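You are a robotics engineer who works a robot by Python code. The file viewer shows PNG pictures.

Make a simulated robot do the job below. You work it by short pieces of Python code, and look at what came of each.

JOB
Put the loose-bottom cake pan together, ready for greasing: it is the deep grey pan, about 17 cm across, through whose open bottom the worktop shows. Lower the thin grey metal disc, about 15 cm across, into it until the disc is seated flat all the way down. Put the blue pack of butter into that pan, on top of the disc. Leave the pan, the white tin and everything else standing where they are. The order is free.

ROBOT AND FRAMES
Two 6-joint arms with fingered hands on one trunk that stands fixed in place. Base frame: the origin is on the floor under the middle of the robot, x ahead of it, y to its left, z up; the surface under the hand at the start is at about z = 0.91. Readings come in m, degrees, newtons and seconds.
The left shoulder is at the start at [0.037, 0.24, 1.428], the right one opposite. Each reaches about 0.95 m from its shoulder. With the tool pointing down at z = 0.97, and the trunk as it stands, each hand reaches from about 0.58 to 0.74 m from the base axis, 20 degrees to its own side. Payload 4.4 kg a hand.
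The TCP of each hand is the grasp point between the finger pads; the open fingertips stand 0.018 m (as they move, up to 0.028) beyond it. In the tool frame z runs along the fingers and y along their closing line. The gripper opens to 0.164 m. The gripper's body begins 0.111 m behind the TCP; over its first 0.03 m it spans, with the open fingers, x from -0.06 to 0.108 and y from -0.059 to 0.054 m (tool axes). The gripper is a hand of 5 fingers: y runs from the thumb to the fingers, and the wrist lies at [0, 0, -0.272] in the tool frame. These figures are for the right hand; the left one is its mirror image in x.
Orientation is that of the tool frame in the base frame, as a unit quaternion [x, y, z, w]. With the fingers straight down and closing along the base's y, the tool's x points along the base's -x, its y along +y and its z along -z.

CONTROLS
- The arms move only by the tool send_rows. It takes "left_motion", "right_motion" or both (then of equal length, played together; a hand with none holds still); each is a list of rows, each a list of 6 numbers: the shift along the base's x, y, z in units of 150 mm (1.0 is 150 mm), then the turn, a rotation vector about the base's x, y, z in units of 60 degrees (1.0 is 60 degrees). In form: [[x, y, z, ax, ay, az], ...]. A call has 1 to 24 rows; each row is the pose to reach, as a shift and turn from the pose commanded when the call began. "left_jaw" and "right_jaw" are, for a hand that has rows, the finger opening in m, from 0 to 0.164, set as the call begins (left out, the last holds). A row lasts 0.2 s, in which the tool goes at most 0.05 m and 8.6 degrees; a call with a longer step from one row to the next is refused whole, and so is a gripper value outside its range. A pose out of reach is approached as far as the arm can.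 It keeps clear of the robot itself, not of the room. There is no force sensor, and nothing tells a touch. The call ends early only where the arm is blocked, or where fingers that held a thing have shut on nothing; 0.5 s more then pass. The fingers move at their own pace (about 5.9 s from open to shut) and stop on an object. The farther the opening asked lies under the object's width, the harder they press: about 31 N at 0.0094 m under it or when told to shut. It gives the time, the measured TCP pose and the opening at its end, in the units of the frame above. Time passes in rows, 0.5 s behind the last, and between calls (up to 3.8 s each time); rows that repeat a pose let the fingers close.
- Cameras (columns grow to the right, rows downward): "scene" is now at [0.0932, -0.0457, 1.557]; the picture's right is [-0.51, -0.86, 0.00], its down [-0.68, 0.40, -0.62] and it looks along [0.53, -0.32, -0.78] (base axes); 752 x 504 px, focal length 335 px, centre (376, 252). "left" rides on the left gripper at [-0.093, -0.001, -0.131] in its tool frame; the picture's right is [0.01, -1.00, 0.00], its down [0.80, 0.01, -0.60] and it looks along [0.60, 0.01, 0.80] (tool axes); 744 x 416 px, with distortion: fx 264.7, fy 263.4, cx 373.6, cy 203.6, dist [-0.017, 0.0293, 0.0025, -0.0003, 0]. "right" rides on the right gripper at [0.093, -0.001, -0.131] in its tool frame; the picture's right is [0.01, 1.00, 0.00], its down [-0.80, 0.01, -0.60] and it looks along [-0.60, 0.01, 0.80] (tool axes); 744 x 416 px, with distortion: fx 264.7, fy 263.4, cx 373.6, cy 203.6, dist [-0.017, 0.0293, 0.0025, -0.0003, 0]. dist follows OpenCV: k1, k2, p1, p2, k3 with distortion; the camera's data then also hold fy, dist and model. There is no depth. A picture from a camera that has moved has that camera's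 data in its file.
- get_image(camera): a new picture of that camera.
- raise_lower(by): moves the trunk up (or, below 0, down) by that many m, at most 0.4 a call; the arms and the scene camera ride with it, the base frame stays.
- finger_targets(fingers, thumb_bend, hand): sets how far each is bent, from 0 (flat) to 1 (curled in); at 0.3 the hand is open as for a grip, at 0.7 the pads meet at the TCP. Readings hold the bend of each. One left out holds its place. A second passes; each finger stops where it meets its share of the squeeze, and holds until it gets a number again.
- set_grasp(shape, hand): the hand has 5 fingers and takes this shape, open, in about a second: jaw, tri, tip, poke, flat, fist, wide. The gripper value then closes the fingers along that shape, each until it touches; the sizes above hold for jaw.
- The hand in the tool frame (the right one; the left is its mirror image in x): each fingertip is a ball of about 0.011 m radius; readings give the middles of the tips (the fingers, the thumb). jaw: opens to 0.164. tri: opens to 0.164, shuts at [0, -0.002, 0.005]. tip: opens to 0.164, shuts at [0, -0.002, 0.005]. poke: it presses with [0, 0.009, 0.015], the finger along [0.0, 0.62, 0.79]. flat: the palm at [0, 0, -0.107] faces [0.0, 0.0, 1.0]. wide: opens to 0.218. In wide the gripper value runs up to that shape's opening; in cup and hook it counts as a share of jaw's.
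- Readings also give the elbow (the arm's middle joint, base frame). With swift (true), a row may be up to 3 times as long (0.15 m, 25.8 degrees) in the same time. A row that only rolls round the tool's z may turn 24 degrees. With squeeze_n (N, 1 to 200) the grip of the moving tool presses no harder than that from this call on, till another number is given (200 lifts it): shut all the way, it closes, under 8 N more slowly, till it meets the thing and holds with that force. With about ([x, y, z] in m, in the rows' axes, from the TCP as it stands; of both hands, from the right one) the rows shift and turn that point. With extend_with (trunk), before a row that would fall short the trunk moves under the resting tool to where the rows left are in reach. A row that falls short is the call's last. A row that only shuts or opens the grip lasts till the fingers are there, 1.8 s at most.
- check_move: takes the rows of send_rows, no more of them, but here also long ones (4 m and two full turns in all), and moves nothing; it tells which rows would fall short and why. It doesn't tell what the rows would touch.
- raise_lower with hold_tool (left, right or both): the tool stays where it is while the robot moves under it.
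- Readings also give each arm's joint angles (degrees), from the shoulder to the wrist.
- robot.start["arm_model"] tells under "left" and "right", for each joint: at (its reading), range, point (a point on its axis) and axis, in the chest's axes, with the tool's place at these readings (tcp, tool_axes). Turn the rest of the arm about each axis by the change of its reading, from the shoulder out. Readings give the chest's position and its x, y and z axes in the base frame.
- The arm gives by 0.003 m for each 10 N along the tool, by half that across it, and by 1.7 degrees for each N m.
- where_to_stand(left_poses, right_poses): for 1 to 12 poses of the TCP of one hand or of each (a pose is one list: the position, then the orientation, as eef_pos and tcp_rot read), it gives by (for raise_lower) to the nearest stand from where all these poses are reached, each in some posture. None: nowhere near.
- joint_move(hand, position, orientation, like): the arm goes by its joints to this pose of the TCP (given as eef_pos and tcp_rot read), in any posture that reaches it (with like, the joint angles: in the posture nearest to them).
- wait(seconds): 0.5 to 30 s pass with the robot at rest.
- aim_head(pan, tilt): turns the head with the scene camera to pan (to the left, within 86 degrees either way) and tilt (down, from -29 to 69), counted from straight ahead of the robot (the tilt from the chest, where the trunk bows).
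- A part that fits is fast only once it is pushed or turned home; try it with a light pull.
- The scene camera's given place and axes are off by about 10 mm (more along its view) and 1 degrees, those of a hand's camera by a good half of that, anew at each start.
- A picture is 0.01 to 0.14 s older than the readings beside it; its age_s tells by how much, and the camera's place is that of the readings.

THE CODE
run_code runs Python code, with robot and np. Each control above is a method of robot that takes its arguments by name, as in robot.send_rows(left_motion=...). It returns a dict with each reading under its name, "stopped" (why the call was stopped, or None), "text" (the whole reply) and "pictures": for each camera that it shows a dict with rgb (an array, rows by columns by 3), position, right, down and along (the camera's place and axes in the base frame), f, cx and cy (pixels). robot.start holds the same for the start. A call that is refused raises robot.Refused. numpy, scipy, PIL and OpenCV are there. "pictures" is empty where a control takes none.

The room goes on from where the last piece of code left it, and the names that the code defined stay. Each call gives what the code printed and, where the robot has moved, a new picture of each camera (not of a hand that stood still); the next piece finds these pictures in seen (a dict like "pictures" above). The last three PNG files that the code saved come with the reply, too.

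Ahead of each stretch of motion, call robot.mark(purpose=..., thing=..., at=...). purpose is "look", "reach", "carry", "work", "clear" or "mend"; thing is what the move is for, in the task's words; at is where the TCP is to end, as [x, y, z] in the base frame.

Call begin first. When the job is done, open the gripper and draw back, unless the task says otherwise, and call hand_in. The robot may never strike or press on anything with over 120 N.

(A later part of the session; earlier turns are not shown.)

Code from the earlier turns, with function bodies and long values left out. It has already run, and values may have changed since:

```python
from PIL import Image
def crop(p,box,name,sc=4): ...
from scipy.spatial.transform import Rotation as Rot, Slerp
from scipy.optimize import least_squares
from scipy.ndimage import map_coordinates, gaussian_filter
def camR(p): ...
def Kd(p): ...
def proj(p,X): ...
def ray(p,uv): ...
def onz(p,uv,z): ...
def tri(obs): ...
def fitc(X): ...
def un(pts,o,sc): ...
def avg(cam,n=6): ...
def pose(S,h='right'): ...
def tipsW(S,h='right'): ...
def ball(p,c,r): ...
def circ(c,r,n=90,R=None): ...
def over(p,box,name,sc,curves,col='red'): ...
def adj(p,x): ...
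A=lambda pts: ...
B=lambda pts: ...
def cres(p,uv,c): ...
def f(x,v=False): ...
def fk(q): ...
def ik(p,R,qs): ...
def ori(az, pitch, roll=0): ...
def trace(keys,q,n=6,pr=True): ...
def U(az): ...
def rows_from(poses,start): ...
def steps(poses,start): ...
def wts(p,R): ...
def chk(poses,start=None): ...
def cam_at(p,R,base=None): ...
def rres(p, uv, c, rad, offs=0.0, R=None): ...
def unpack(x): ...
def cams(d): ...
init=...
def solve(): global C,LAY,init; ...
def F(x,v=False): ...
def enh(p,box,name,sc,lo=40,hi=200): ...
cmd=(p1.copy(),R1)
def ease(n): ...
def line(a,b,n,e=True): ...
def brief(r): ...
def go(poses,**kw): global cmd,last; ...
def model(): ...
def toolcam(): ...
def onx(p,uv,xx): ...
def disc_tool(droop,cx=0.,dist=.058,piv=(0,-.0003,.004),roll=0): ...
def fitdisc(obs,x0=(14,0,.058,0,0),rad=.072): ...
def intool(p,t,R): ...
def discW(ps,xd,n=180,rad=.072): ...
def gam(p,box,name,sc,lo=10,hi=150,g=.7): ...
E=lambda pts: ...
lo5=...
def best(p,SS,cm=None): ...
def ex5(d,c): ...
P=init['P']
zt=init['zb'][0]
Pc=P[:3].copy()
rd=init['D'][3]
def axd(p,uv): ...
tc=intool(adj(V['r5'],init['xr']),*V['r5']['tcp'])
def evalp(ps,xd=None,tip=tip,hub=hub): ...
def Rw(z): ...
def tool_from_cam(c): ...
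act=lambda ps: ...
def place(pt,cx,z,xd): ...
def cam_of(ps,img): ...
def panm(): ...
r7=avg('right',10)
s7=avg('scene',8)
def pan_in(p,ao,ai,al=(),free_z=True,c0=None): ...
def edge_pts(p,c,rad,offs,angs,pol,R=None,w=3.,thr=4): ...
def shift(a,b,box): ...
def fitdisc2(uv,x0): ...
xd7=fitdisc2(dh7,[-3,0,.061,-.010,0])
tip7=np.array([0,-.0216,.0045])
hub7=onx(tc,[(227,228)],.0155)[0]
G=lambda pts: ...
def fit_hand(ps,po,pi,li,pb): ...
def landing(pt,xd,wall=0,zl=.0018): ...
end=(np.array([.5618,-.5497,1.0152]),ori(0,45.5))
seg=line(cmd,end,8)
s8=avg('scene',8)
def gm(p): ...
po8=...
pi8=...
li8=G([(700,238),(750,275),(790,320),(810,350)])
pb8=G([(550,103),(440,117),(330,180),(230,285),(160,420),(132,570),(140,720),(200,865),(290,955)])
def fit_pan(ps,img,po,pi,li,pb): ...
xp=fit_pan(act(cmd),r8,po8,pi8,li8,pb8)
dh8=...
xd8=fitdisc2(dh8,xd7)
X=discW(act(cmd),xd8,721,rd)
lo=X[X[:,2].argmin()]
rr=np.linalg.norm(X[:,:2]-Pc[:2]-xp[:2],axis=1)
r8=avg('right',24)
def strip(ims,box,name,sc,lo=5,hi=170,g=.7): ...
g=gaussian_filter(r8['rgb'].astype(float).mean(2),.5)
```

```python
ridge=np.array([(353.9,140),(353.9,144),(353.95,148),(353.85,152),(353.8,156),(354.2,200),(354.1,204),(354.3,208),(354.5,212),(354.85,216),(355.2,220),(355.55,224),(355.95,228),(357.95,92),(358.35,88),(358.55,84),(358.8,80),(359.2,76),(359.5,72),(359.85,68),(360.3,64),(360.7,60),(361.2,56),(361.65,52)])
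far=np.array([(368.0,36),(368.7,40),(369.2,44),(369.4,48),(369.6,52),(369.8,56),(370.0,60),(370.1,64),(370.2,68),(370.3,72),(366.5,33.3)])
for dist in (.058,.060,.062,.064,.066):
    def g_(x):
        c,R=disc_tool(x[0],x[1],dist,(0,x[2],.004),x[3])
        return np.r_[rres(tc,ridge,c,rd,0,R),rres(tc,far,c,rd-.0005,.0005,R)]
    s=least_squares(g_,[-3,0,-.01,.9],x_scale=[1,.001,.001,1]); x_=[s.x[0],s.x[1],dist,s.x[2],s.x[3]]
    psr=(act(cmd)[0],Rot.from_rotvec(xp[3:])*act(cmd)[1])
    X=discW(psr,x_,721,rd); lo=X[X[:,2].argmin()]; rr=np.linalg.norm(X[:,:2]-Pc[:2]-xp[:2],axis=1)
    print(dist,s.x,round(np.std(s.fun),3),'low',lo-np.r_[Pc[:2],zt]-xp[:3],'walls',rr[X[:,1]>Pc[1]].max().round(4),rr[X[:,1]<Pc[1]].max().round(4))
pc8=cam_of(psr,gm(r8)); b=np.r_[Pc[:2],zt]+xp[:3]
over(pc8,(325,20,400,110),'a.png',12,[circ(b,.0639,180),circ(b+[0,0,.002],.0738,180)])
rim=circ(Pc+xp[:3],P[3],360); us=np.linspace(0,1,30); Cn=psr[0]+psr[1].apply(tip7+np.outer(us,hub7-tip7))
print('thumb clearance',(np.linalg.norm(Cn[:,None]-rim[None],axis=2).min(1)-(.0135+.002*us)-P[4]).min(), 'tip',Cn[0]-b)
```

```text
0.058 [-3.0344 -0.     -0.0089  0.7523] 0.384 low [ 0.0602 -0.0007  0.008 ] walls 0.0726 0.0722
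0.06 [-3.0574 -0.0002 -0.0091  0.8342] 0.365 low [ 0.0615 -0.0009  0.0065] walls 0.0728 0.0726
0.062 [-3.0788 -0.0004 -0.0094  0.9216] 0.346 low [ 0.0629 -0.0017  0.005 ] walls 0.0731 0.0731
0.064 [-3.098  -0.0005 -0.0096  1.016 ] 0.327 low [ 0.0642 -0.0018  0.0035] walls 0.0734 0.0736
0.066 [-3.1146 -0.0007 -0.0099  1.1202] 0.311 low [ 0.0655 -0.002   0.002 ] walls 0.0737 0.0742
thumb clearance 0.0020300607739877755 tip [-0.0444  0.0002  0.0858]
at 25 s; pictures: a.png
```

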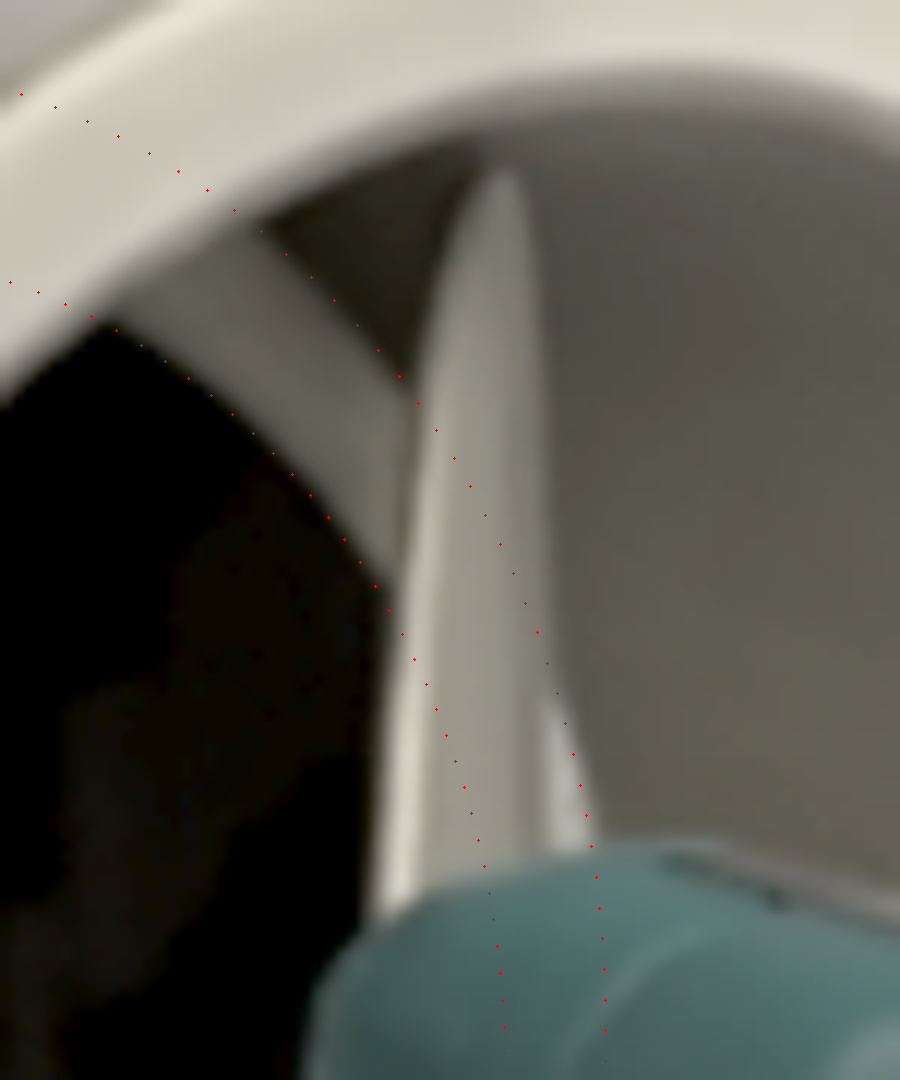

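```python
r=robot.finger_targets(fingers=0.62,thumb_bend=0.668,hand='right'); brief(r); S9=r
r9=avg('right',16); s9=avg('scene',8)
over(cam_of(psr,gm(r9)),(195,0,445,260),'a.png',5,[circ(b,.0639,120),circ(b+[0,0,.002],.0738,120)])
crop(gm(s9),(400,130,500,225),'b.png',10)
print('scene: tin',shift(s8,s9,(345,140,395,210)),'pan',shift(s8,s9,(410,160,432,215)))
```

```text
t 26.7 stopped None
  right_eef_pos [0.5607, -0.5504, 1.0147]
  right_tcp_rot [0.654, 0.654, 0.269, 0.268]
  right_gripper_width 0.049
  right_bend [0.62, 0.69]
  right_fingertips [[0.043, 0.027, 0.0076], [0.0134, 0.0272, 0.008], [-0.0142, 0.0269, 0.0093], [-0.0426, 0.0272, 0.009], [0.0007, -0.021, 0.0057]]
  right_joint angles [-3.0, 57.9, 0.0, 95.3, 54.2, -45.0, 5.0]
scene: tin [-0.0227 -0.0044] pan [-0.041  -0.0712]
at 27 s; pictures: scene, right, a.png, b.png
```

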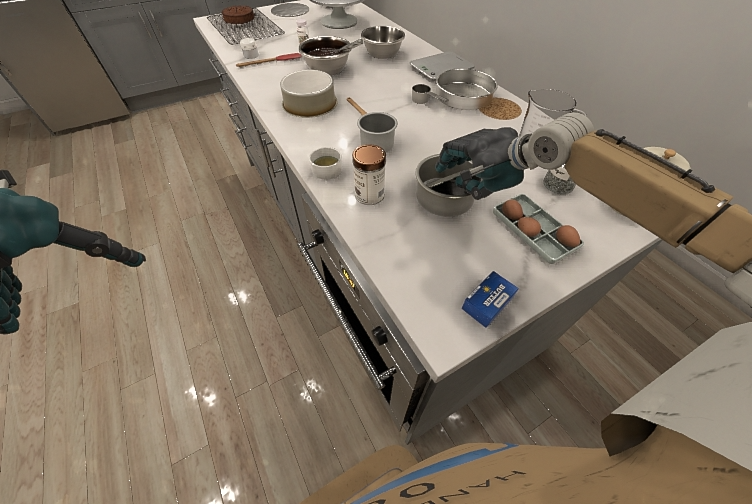

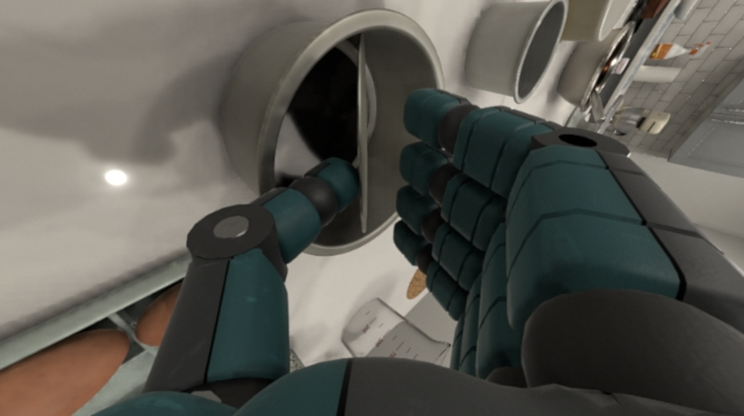

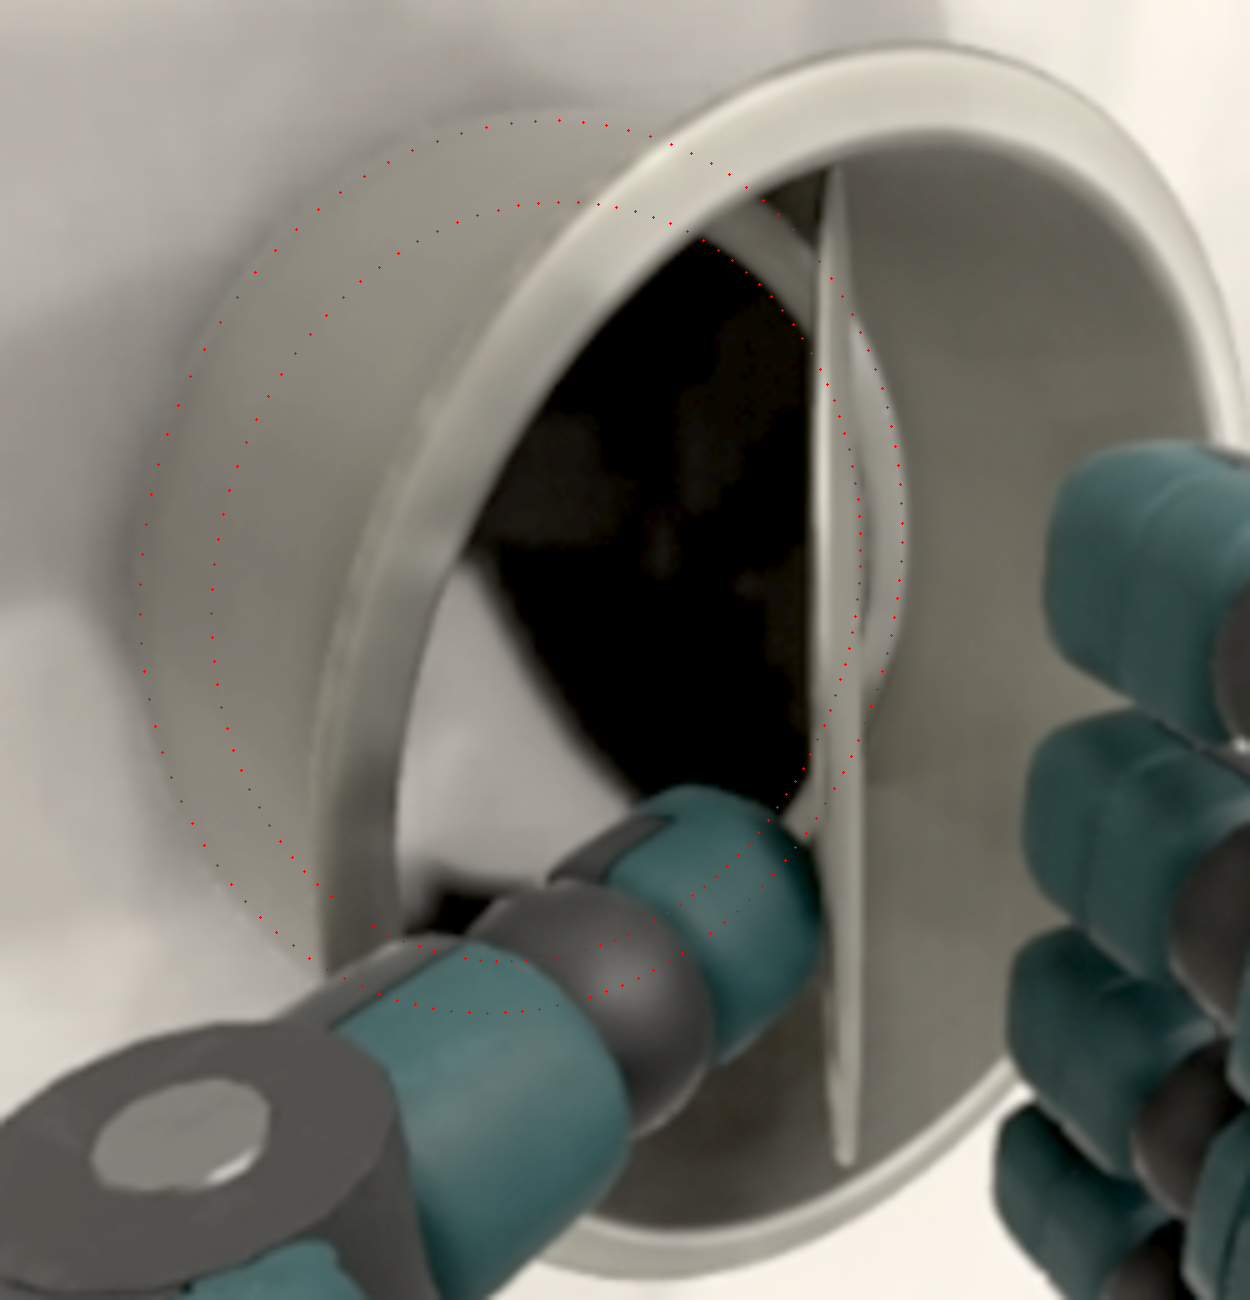

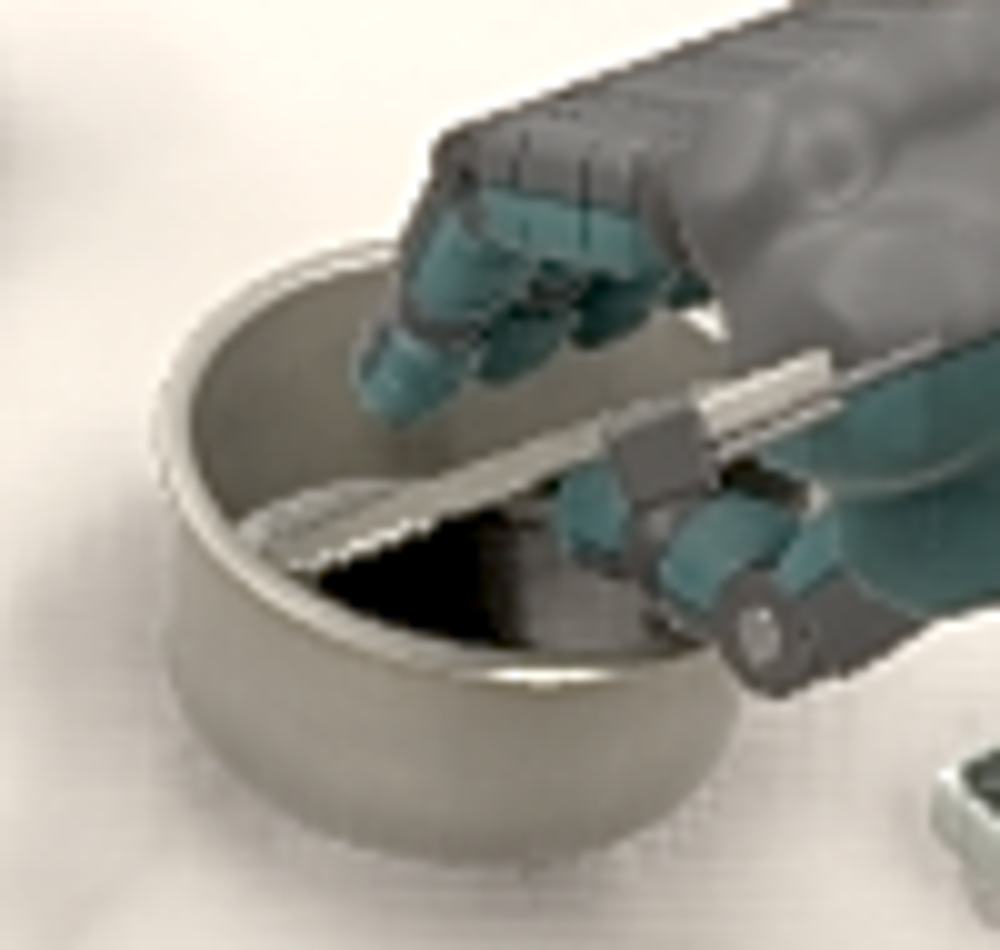

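```python
dh9=G([(836,167),(821,240),(813,350),(810,480),(810,620),(813,760),(823,1020),(829,1110),(846,1166),(858,1110),(862,980),(863,850),(862,750),(850,290),(845,220)])
xd9=fitdisc2(dh9,[0,0,.062,-.007,0])
psr=(act(cmd)[0],Rot.from_rotvec(xp[3:])*act(cmd)[1])
X=discW(psr,xd9,721,rd); lo=X[X[:,2].argmin()]; rr=np.linalg.norm(X[:,:2]-b[:2],axis=1)
print('low',lo-b,'high',X[X[:,2].argmax()]-b,'centre',X[:-1].mean(0)-b,'walls',rr[X[:,1]>Pc[1]].max().round(4),rr[X[:,1]<Pc[1]].max().round(4))
gam(r9,(345,55,395,150),'a.png',12,30,150,1)
for h in (.001,.002,.003,.004,.005):
    s=least_squares(lambda x: rres(C['r5'],lo5,np.r_[Pc[:2],zt+h],x[0]),[.073]); print(h,s.x,np.std(s.fun).round(2))
hub9=onx(tc,[(230.5,227)],.0155)[0]; hub9[0]=0; print(hub9)
tc['rgb']=gm(r9)['rgb']; over(tc,(300,140,400,230),'b.png',10,[ball(tc,np.array([0,-.0200,.005]),.0135)])
```

```text
[-0.3928 -0.0002  0.0625 -0.0066 -1.4066] [ 0.2 -1.7 -0.1  0.4  0.6  0.1 -0.1  0.2 -0.1  0.6  0.3  0.1 -0.4 -0.6 -0.6 -0.2  1.7 -0.7] [0.1113 0.0004 0.0006 0.0001 0.1035]
low [0.0609 0.0018 0.0021] high [-0.0405 -0.0018  0.1032] centre [0.0102 0.     0.0526] walls 0.0727 0.0734
0.001 [0.0745] 0.32
0.002 [0.0738] 0.3
0.003 [0.0731] 0.33
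0.004 [0.0724] 0.42
0.005 [0.0717] 0.53
[ 0.     -0.0556 -0.0501]
at 27 s; pictures: a.png, b.png
```

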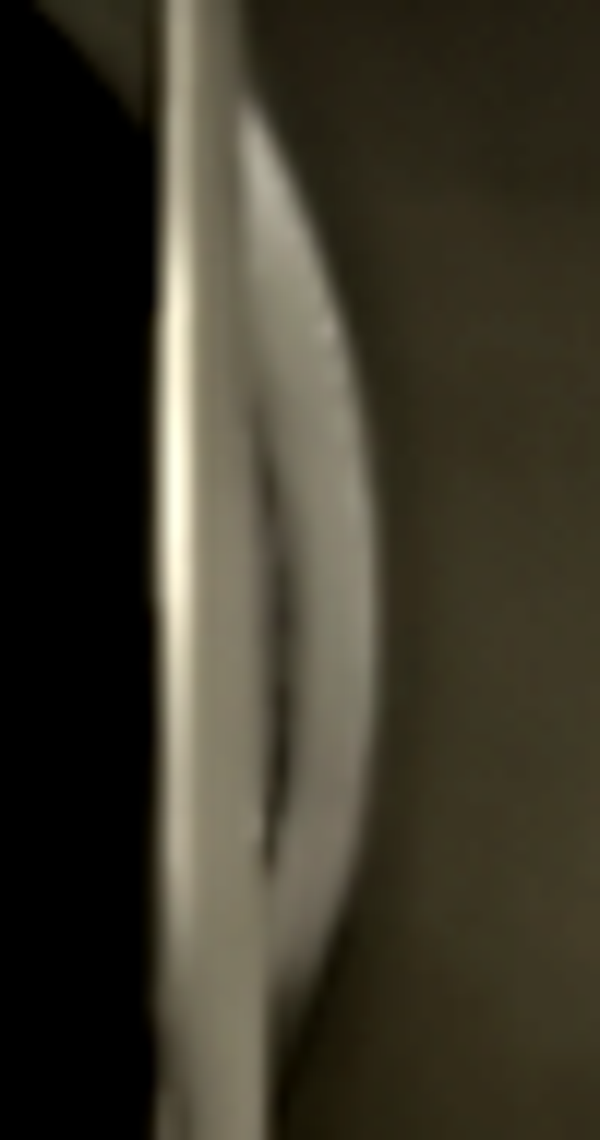

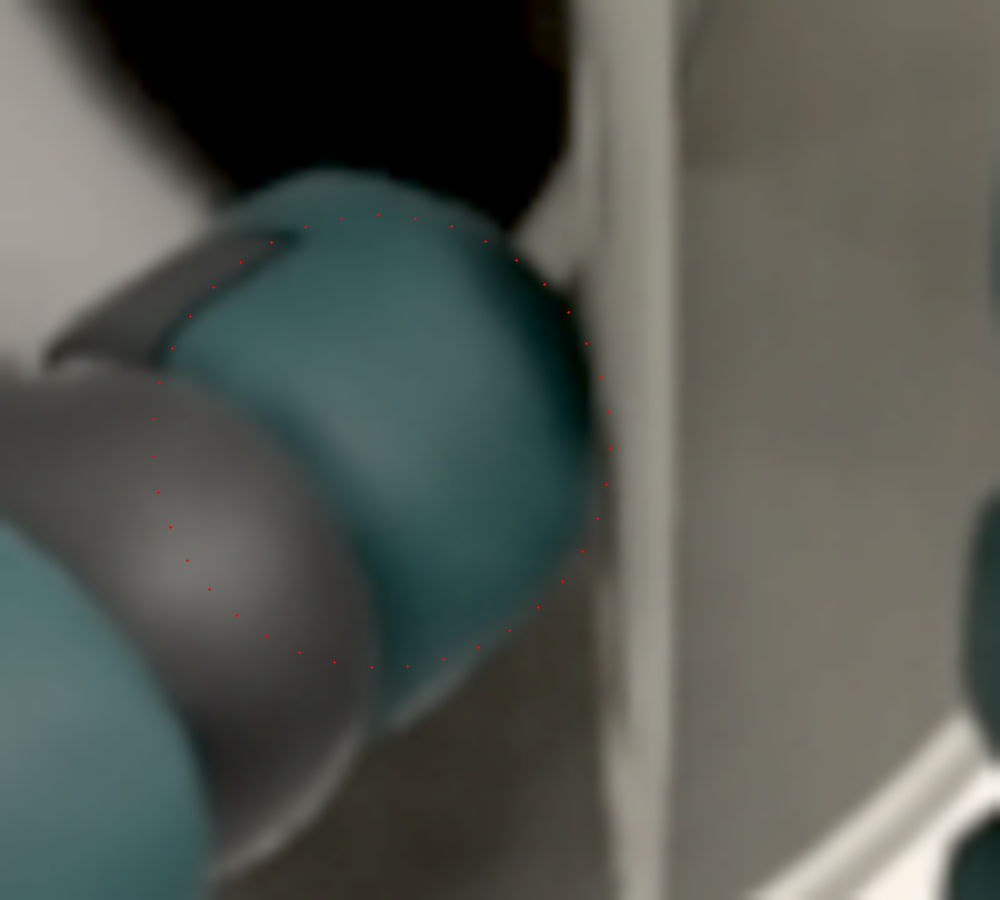

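```python
tip9=np.array([0,-.0205,.0055])
def about_tip(base,tipv,d,pt):
    w=base[0]+base[1].apply(tipv)+np.array(d); R=ori(0,pt); return w-R.apply(tipv),R
end=about_tip(cmd,tip9,[.0029,0,-.0024],51)
robot.mark(purpose='mend',thing='thin grey metal disc',at=[float(v) for v in end[0]])
go(line(cmd,end,4))
r=robot.finger_targets(fingers=0.755,hand='right'); brief(r); S10=r
r10=avg('right',16); s10=avg('scene',8)
psr=(act(cmd)[0],Rot.from_rotvec(xp[3:])*act(cmd)[1])
over(cam_of(psr,gm(r10)),(205,0,465,260),'a.png',5,[circ(b,.0639,120),circ(b+[0,0,.002],.0738,120)])
crop(gm(s10),(400,130,500,225),'b.png',10)
print('scene: tin',shift(s9,s10,(345,140,395,210)),'pan',shift(s9,s10,(408,160,424,215)))
```

```text
t 28.1 stopped None
  right_eef_pos [0.5669, -0.5491, 1.0113]
  right_tcp_rot [0.666, 0.667, 0.238, 0.233]
  right_gripper_width 0.051
  right_bend [0.62, 0.67]
  right_fingertips [[0.043, 0.027, 0.0076], [0.0134, 0.0272, 0.008], [-0.0142, 0.0269, 0.0093], [-0.0426, 0.0272, 0.009], [0.0002, -0.0226, 0.0047]]
  right_joint angles [1.9, 56.7, 0.0, 92.5, 55.1, -53.8, 2.9]
  err [ 0.0005  0.0006 -0.0004] [0.355  0.0795 0.2117]
t 29.5 stopped None
  right_eef_pos [0.5663, -0.5492, 1.0112]
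  right_tcp_rot [0.666, 0.667, 0.239, 0.234]
  right_gripper_width 0.0342
  right_bend [0.76, 0.62]
  right_fingertips [[0.0432, -0.0038, -0.0041], [0.0139, -0.0038, -0.004], [-0.0137, -0.0041, -0.0038], [-0.043, -0.0035, -0.0043], [0.0002, -0.0274, 0.0014]]
  right_joint angles [1.9, 56.9, 0.0, 92.6, 55.2, -53.8, 3.1]
scene: tin [0.2039 0.0382] pan [ 0.0154 -0.2059]
at 29 s; pictures: scene, right, a.png, b.png
```

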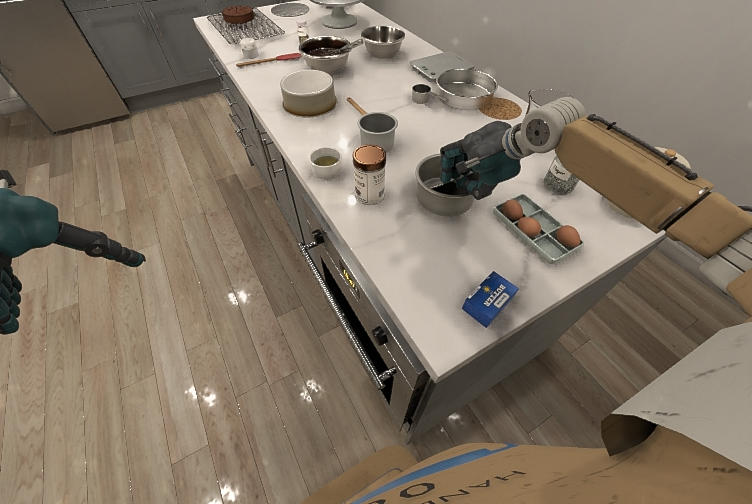

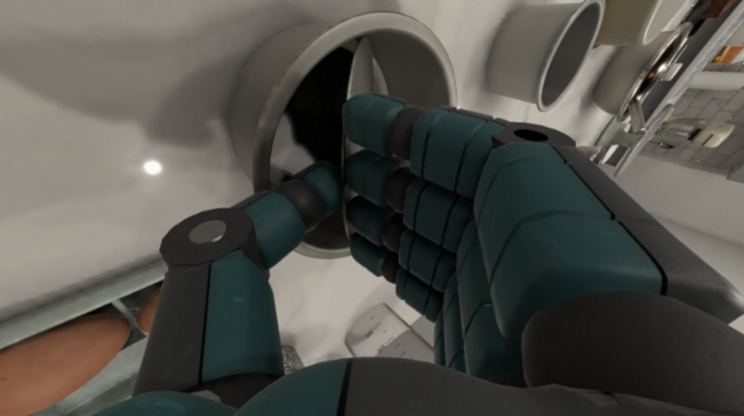

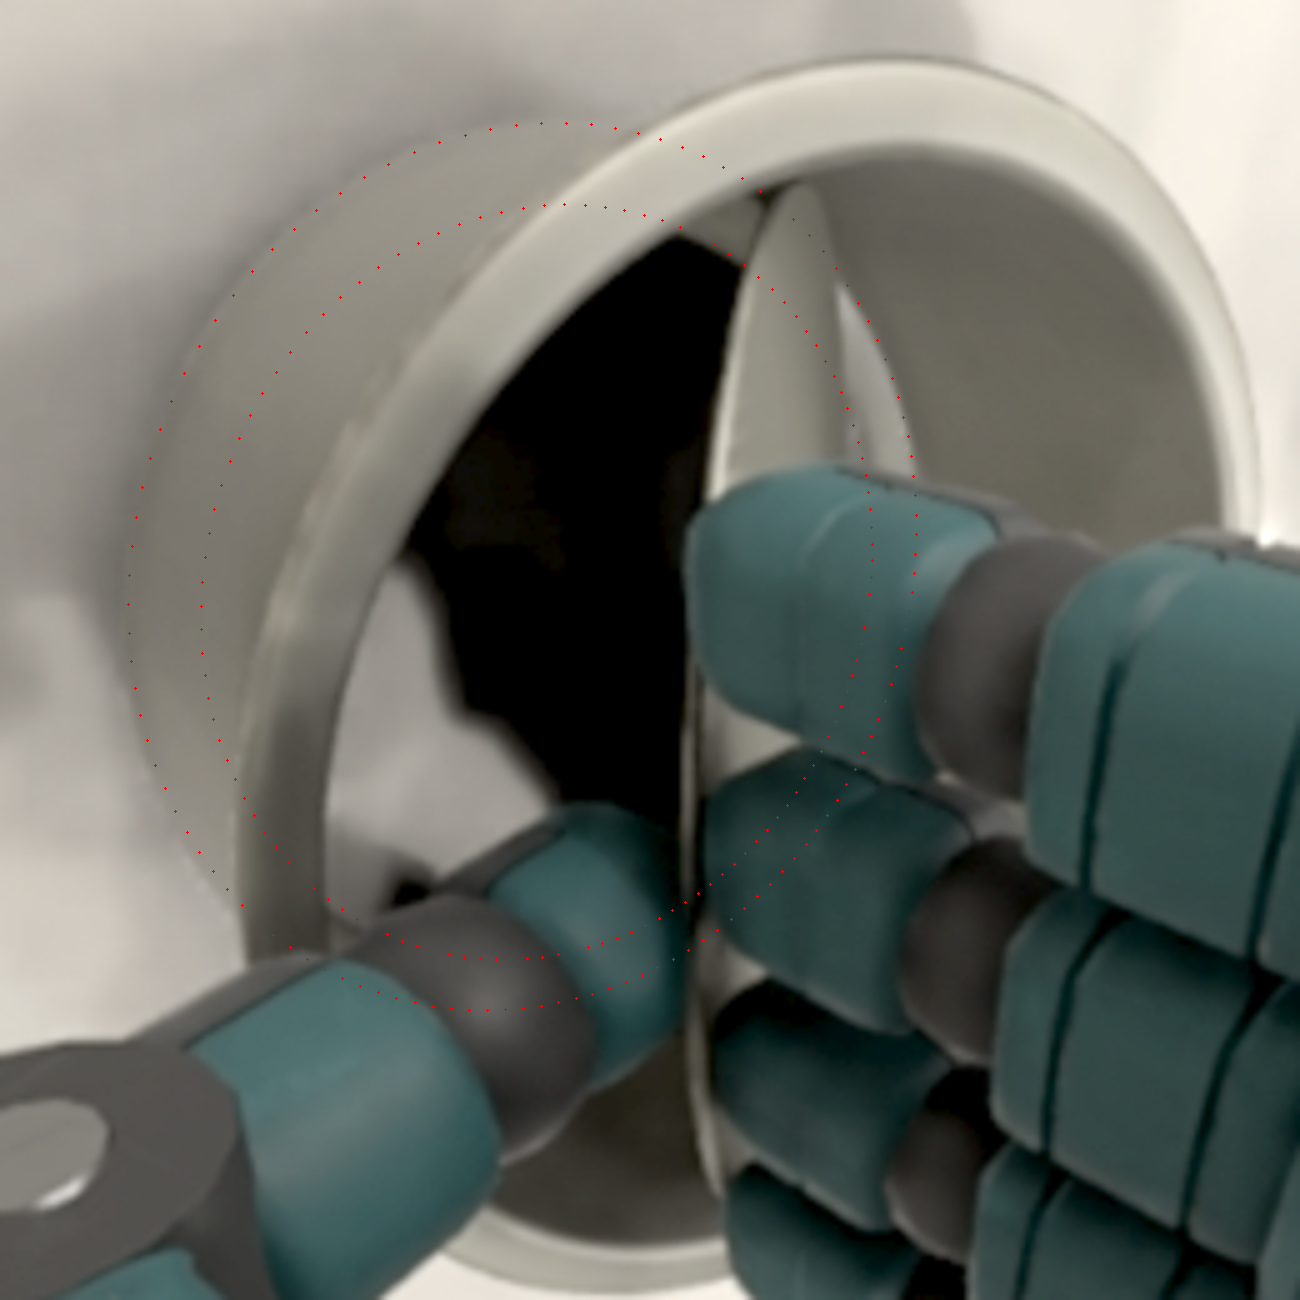

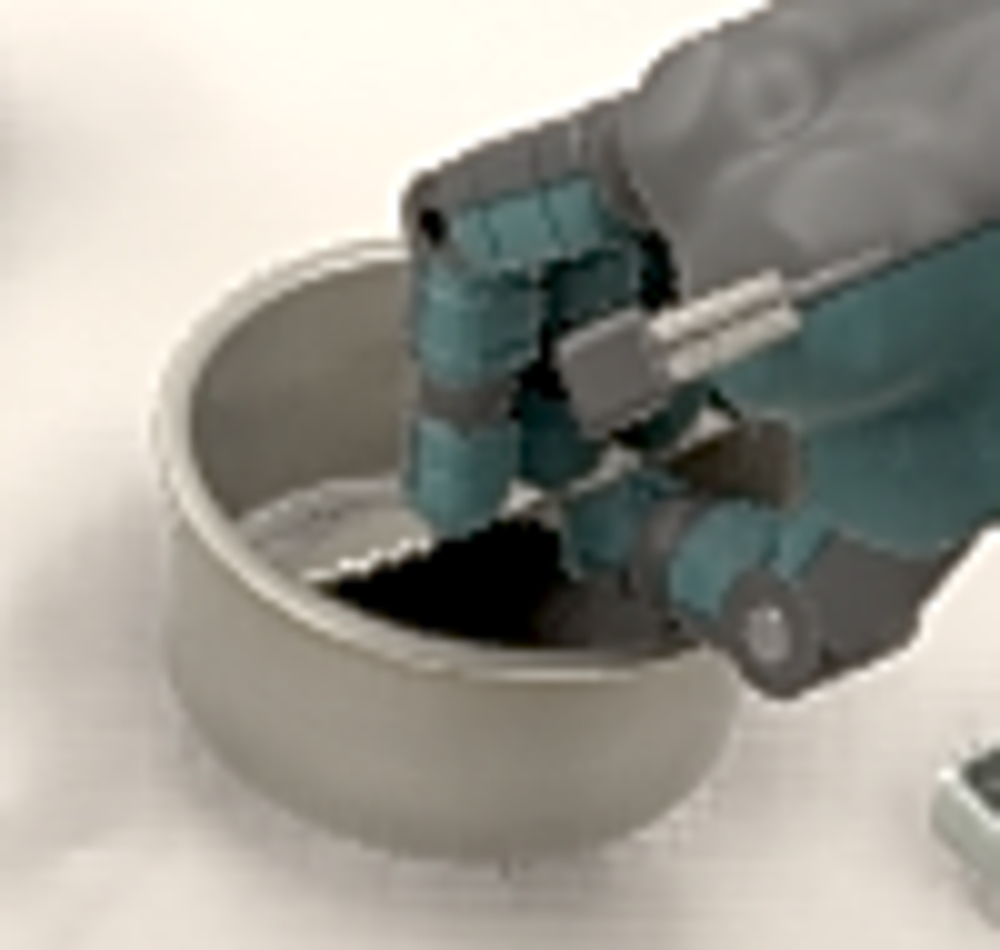

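```python
rd=.0722
H=lambda pts:un(pts,(205,0),5)
po10=H([(895,55),(800,64),(710,94),(630,140),(1000,73),(1100,126),(1190,230),(1242,360),(1261,500),(243,930),(445,1260),(540,1289),(630,1294),(720,1280)])
pi10=H([(900,144),(800,166),(680,234),(570,325),(470,440),(390,580),(340,720),(323,860),(1000,160),(1100,222),(1180,330),(1222,480),(500,1218),(600,1245),(700,1241)])
li10=np.r_[H([(690,238),(720,252),(740,265),(862,440),(340,912)])]
pb10=H([(550,120),(440,138),(330,198),(230,300),(160,425),(126,570),(130,700),(185,850)])
xp10=fit_pan(act(cmd),r10,po10,pi10,li10,pb10)
dh10=H([(805,180),(772,205),(743,270),(722,360),(708,460),(686,680),(680,760),(680,850),(684,1040),(694,1130),(712,1190),(824,215),(834,270),(841,350),(846,440)])
def fitdisc3(uv,x0,dist=None):
    def g(x):
        c,R=disc_tool(x[0],x[1],x[2],(0,x[3],.004),x[4])
        return np.r_[rres(tc,uv,c,rd-.0007,.0007,R)/.4,x[1]/.002,x[4]/3,0 if dist is None else (x[2]-dist)/1e-5]
    s=least_squares(g,x0,x_scale=[1,.001,.001,.001,1]); print(s.x,np.round(np.std(s.fun),2),np.sqrt(np.diag(np.linalg.inv(s.jac.T@s.jac)))); return s.x
def report(xd_,xp_):
    psr=(act(cmd)[0],Rot.from_rotvec(xp_[3:])*act(cmd)[1]); b=np.r_[Pc[:2],zt]+xp_[:3]
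    X=discW(psr,xd_,721,rd); lo=X[X[:,2].argmin()]; rr=np.linalg.norm(X[:,:2]-b[:2],axis=1); hi=X[X[:,2].argmax()]
    print('   low',lo-b,'tilt',np.degrees(np.arcsin((hi[2]-lo[2])/2/rd)).round(1),'centre',X[:-1].mean(0)-b,'walls',rr[X[:,1]>b[1]].max().round(4),rr[X[:,1]<b[1]].max().round(4)); return psr,b
for d_ in (.054,.058,.062,None):
    xd10=fitdisc3(dh10,[-9,0,.058,-.016,0],d_); psr,b=report(xd10,xp10)
tip10=np.array([0,-.028,.002]); hub10=onx(tc,[(207.5,232)],.0155)[0]; hub10[0]=0; print(hub10)
def thclear(psr,b,tip,hub):
    rim=circ(b+[0,0,Pc[2]-zt],P[3],360); us=np.linspace(0,1,30); Cn=psr[0]+psr[1].apply(tip+np.outer(us,hub-tip))
    return (np.linalg.norm(Cn[:,None]-rim[None],axis=2).min(1)-(.0135+.002*us)-P[4]).min().round(4),Cn[0]-b
print(thclear(psr,b,tip10,hub10))
strip([r10],(330,195,380,255),'a.png',16)
strip([s8,s9,s10],(420,172,446,194),'b.png',16,40,170,1)
strip([r10],(345,30,395,100),'c.png',14,30,150,1)
```

```text
pan rel [ 0.006  -0.0008 -0.    ] [ 0.0598 -0.171  -0.    ] 0.9560740709776209
[-6.8696 -0.0012  0.054  -0.0136  0.3108] 0.68 [0.1264 0.0003 0.     0.0001 0.1734]
   low [ 0.055  -0.0004  0.0003] tilt 44.0 centre [ 0.0031 -0.0003  0.0505] walls 0.0721 0.0726
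[-6.9479 -0.0015  0.058  -0.0148  0.8293] 0.64 [0.1282 0.0003 0.     0.0001 0.1793]
   low [ 0.0571 -0.0015 -0.0031] tilt 43.9 centre [ 0.0052 -0.0007  0.047 ] walls 0.072 0.0732
[-7.0987 -0.0024  0.062  -0.0159  1.2109] 1.51 [0.1305 0.0003 0.     0.0001 0.1909]
   low [ 0.0593 -0.0031 -0.0063] tilt 43.8 centre [ 0.0073 -0.0016  0.0437] walls 0.0716 0.0743
[-6.919  -0.0014  0.0566 -0.0144  0.6378] 0.56 [0.1298 0.0003 0.0013 0.0004 0.2473]
   low [ 0.0564 -0.0013 -0.0018] tilt 44.0 centre [ 0.0044 -0.0006  0.0483] walls 0.072 0.073
[ 0.     -0.0631 -0.053 ]
(np.float64(-0.0011), array([-0.0481,  0.0009,  0.0805]))
at 29 s; pictures: a.png, b.png, c.png
```

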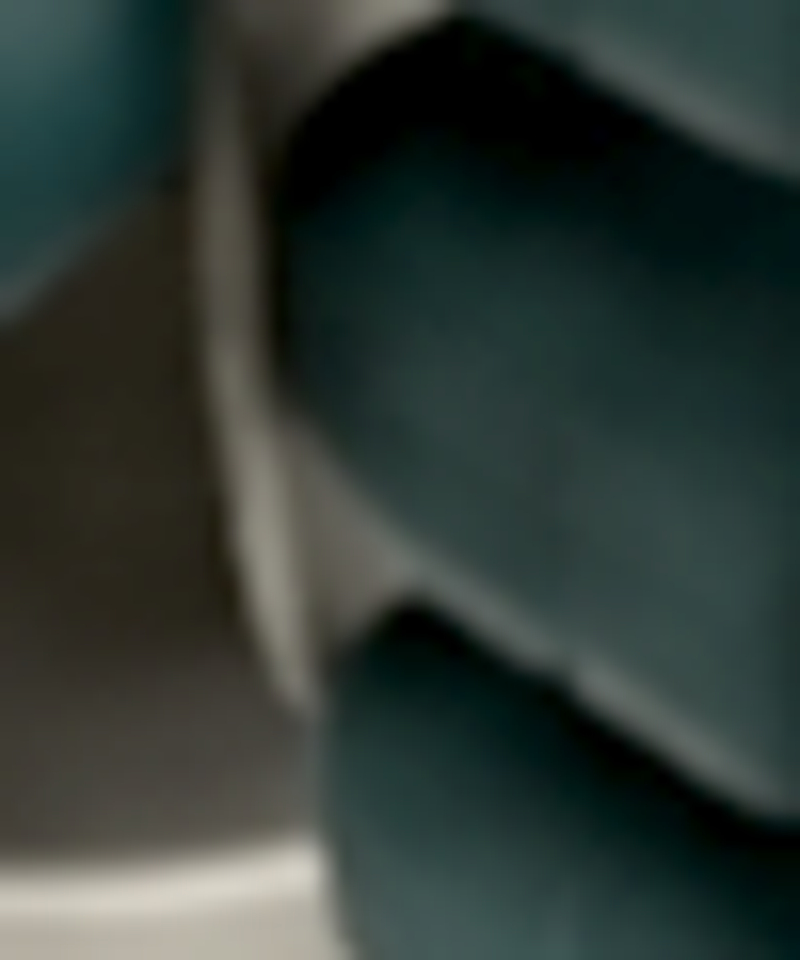

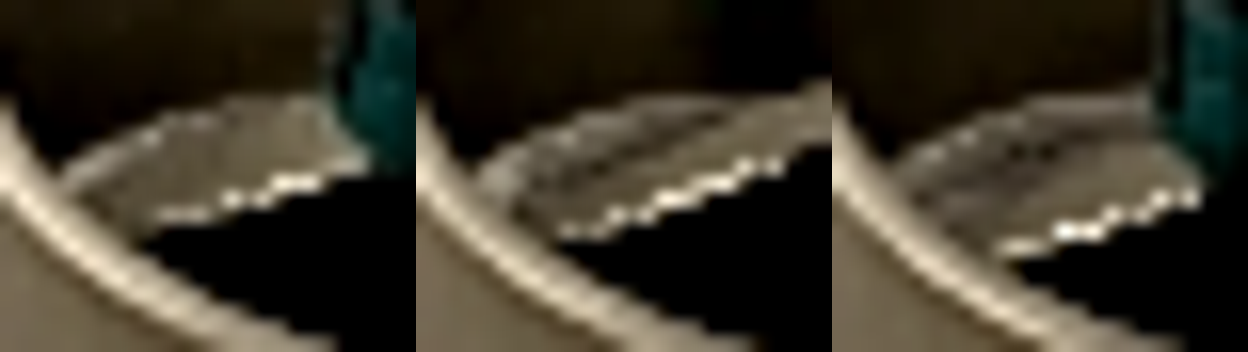

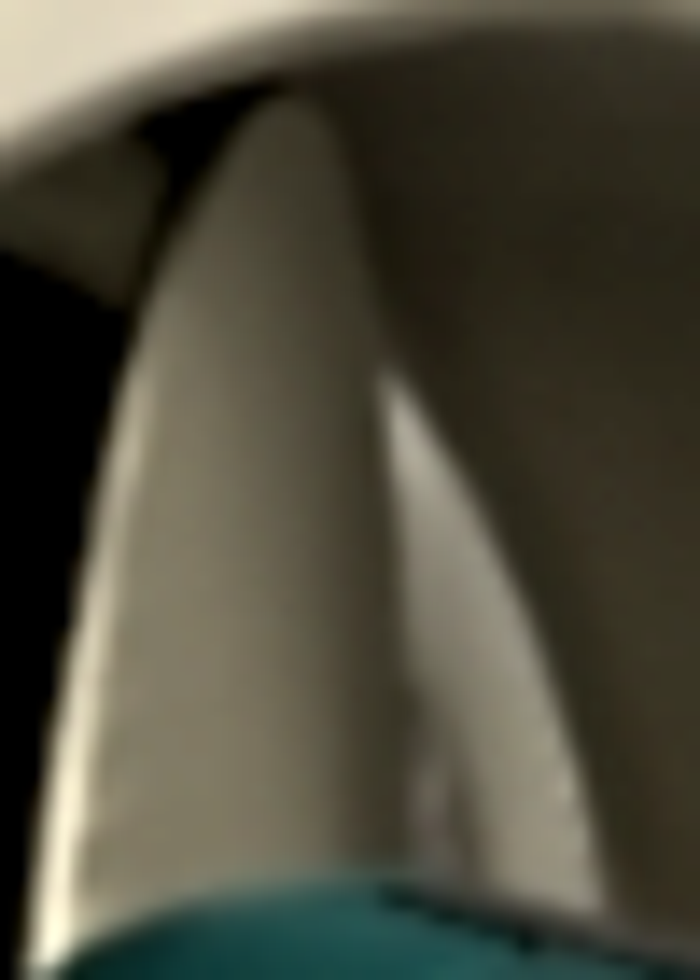

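```python
r=robot.finger_targets(fingers=0.77,hand='right'); brief(r); S11=r
r11=avg('right',16); s11=avg('scene',8)
over(cam_of(psr,gm(r11)),(205,0,465,260),'a.png',5,[circ(b,.0639,120),circ(b+[0,0,.002],.0738,120)])
crop(gm(s11),(400,130,500,225),'b.png',10)
print('scene: tin',shift(s10,s11,(345,140,395,210)),'pan',shift(s10,s11,(408,160,424,215)),'hand cam pan',shift(r10,r11,(320,3,450,32)))
```

```text
t 30.4 stopped None
  right_eef_pos [0.5654, -0.5501, 1.0117]
  right_tcp_rot [0.665, 0.669, 0.237, 0.232]
  right_gripper_width 0.0342
  right_bend [0.78, 0.67]
  right_fingertips [[0.0432, -0.007, -0.0072], [0.0137, -0.0071, -0.0075], [-0.0142, -0.007, -0.0066], [-0.0431, -0.0066, -0.0072], [-0.0002, -0.0268, 0.0073]]
  right_joint angles [2.0, 56.9, 0.0, 92.5, 55.2, -54.1, 3.0]
scene: tin [-0.1092 -0.0231] pan [0.094  0.0015] hand cam pan [ 0.7681 -0.5353]
at 30 s; pictures: scene, a.png, b.png
```

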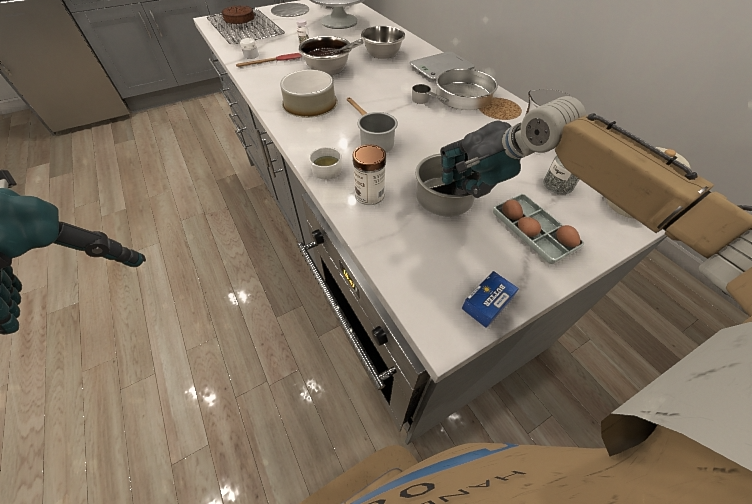

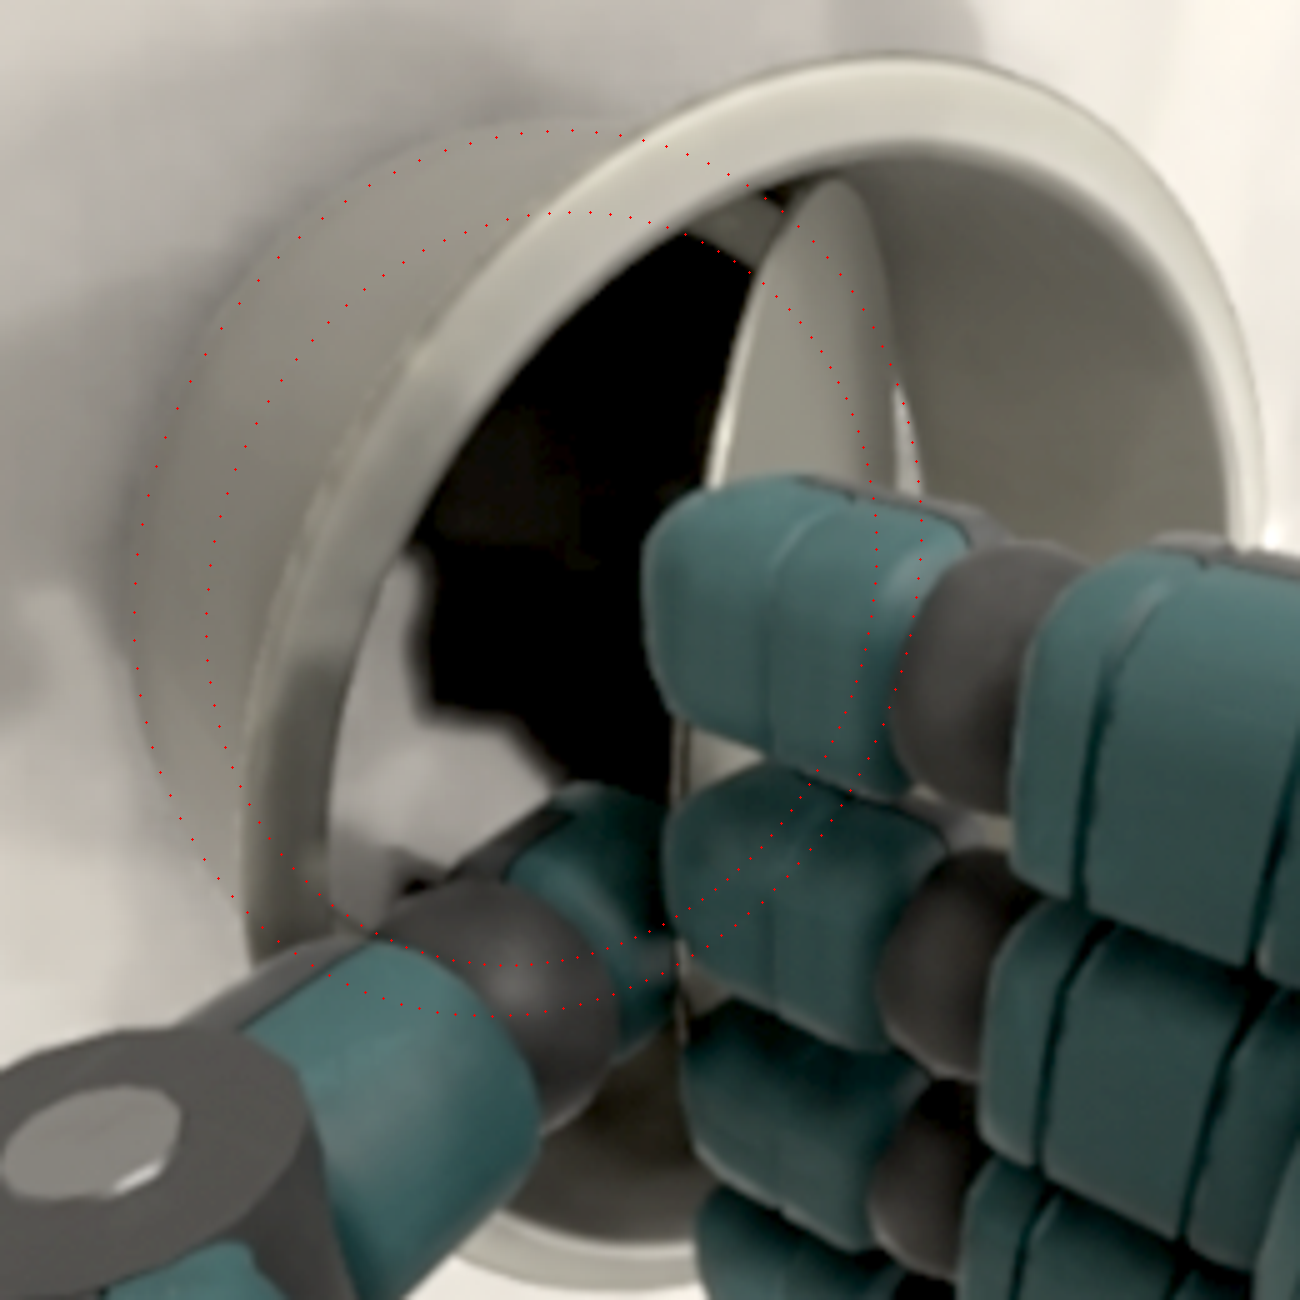

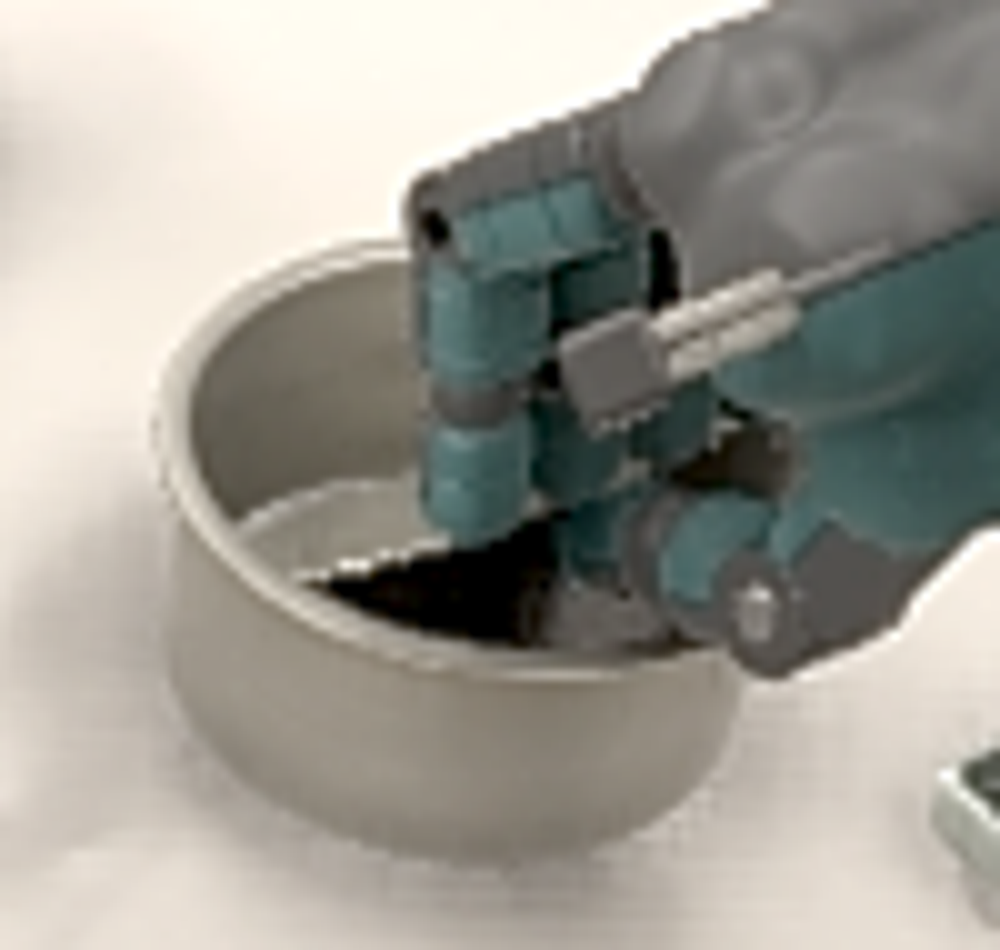

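```python
sh=np.array([.77,-.53])
po11=po10+sh; pi11=pi10+sh
po11[-4:]=H([(452,1257),(540,1286),(630,1291),(690,1285)]); pi11[-3:]=H([(505,1216),(600,1242),(690,1240)])
li11=H([(690,233),(720,248),(750,266),(340,908),(365,925)])
xp11=fit_pan(act(cmd),r11,po11,pi11,li11,pb10+sh)
dh11=H([(838,177),(800,200),(765,255),(735,330),(716,400),(704,470),(672,730),(670,790),(674,1010),(862,205),(879,255),(888,320),(893,400),(896,470)])
for d_ in (.058,.062,.066,None):
    xd11=fitdisc3(dh11,[-12,0,.062,-.016,0],d_); psr,b=report(xd11,xp11)
tip11=np.array([0,-.0268,.0073]); hub11=onx(tc,H([(92,1143)]),.0155)[0]; hub11[0]=0; print(hub11,thclear(psr,b,tip11,hub11))
strip([r8,r10,r11],(355,40,395,100),'c.png',11,30,150,1)
strip([s8,s10,s11],(420,172,446,194),'b.png',16,40,170,1)
```

```text
pan rel [ 0.0065 -0.0005  0.0001] [ 0.0274 -0.1553 -0.    ] 0.9235736348778452
[-11.4403  -0.0013   0.058   -0.0148  -0.0032] 0.88 [0.1189 0.0002 0.     0.0002 0.2364]
   low [ 0.0634 -0.0007  0.0044] tilt 39.5 centre [ 0.0077 -0.0007  0.0503] walls 0.0726 0.0739
[-11.6353  -0.0016   0.062   -0.016    0.2297] 0.81 [0.1206 0.0002 0.     0.0002 0.2355]
   low [ 0.0659 -0.0011  0.0015] tilt 39.3 centre [ 0.01   -0.001   0.0472] walls 0.073 0.0748
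[-11.8292  -0.0019   0.066   -0.0173   0.472 ] 0.75 [0.1222 0.0003 0.     0.0002 0.2347]
   low [ 0.0682 -0.0022 -0.0015] tilt 39.1 centre [ 0.0122 -0.0014  0.044 ] walls 0.0736 0.0759
[-12.0121  -0.0021   0.0698  -0.0185   0.7114] 0.73 [0.2875 0.0004 0.0054 0.0018 0.4177]
   low [ 0.0705 -0.0026 -0.0043] tilt 38.9 centre [ 0.0143 -0.0017  0.041 ] walls 0.0745 0.077
[ 0.     -0.0582 -0.0507] (np.float64(-0.0009), array([-0.0443,  0.0006,  0.0771]))
at 30 s; pictures: c.png, b.png
```

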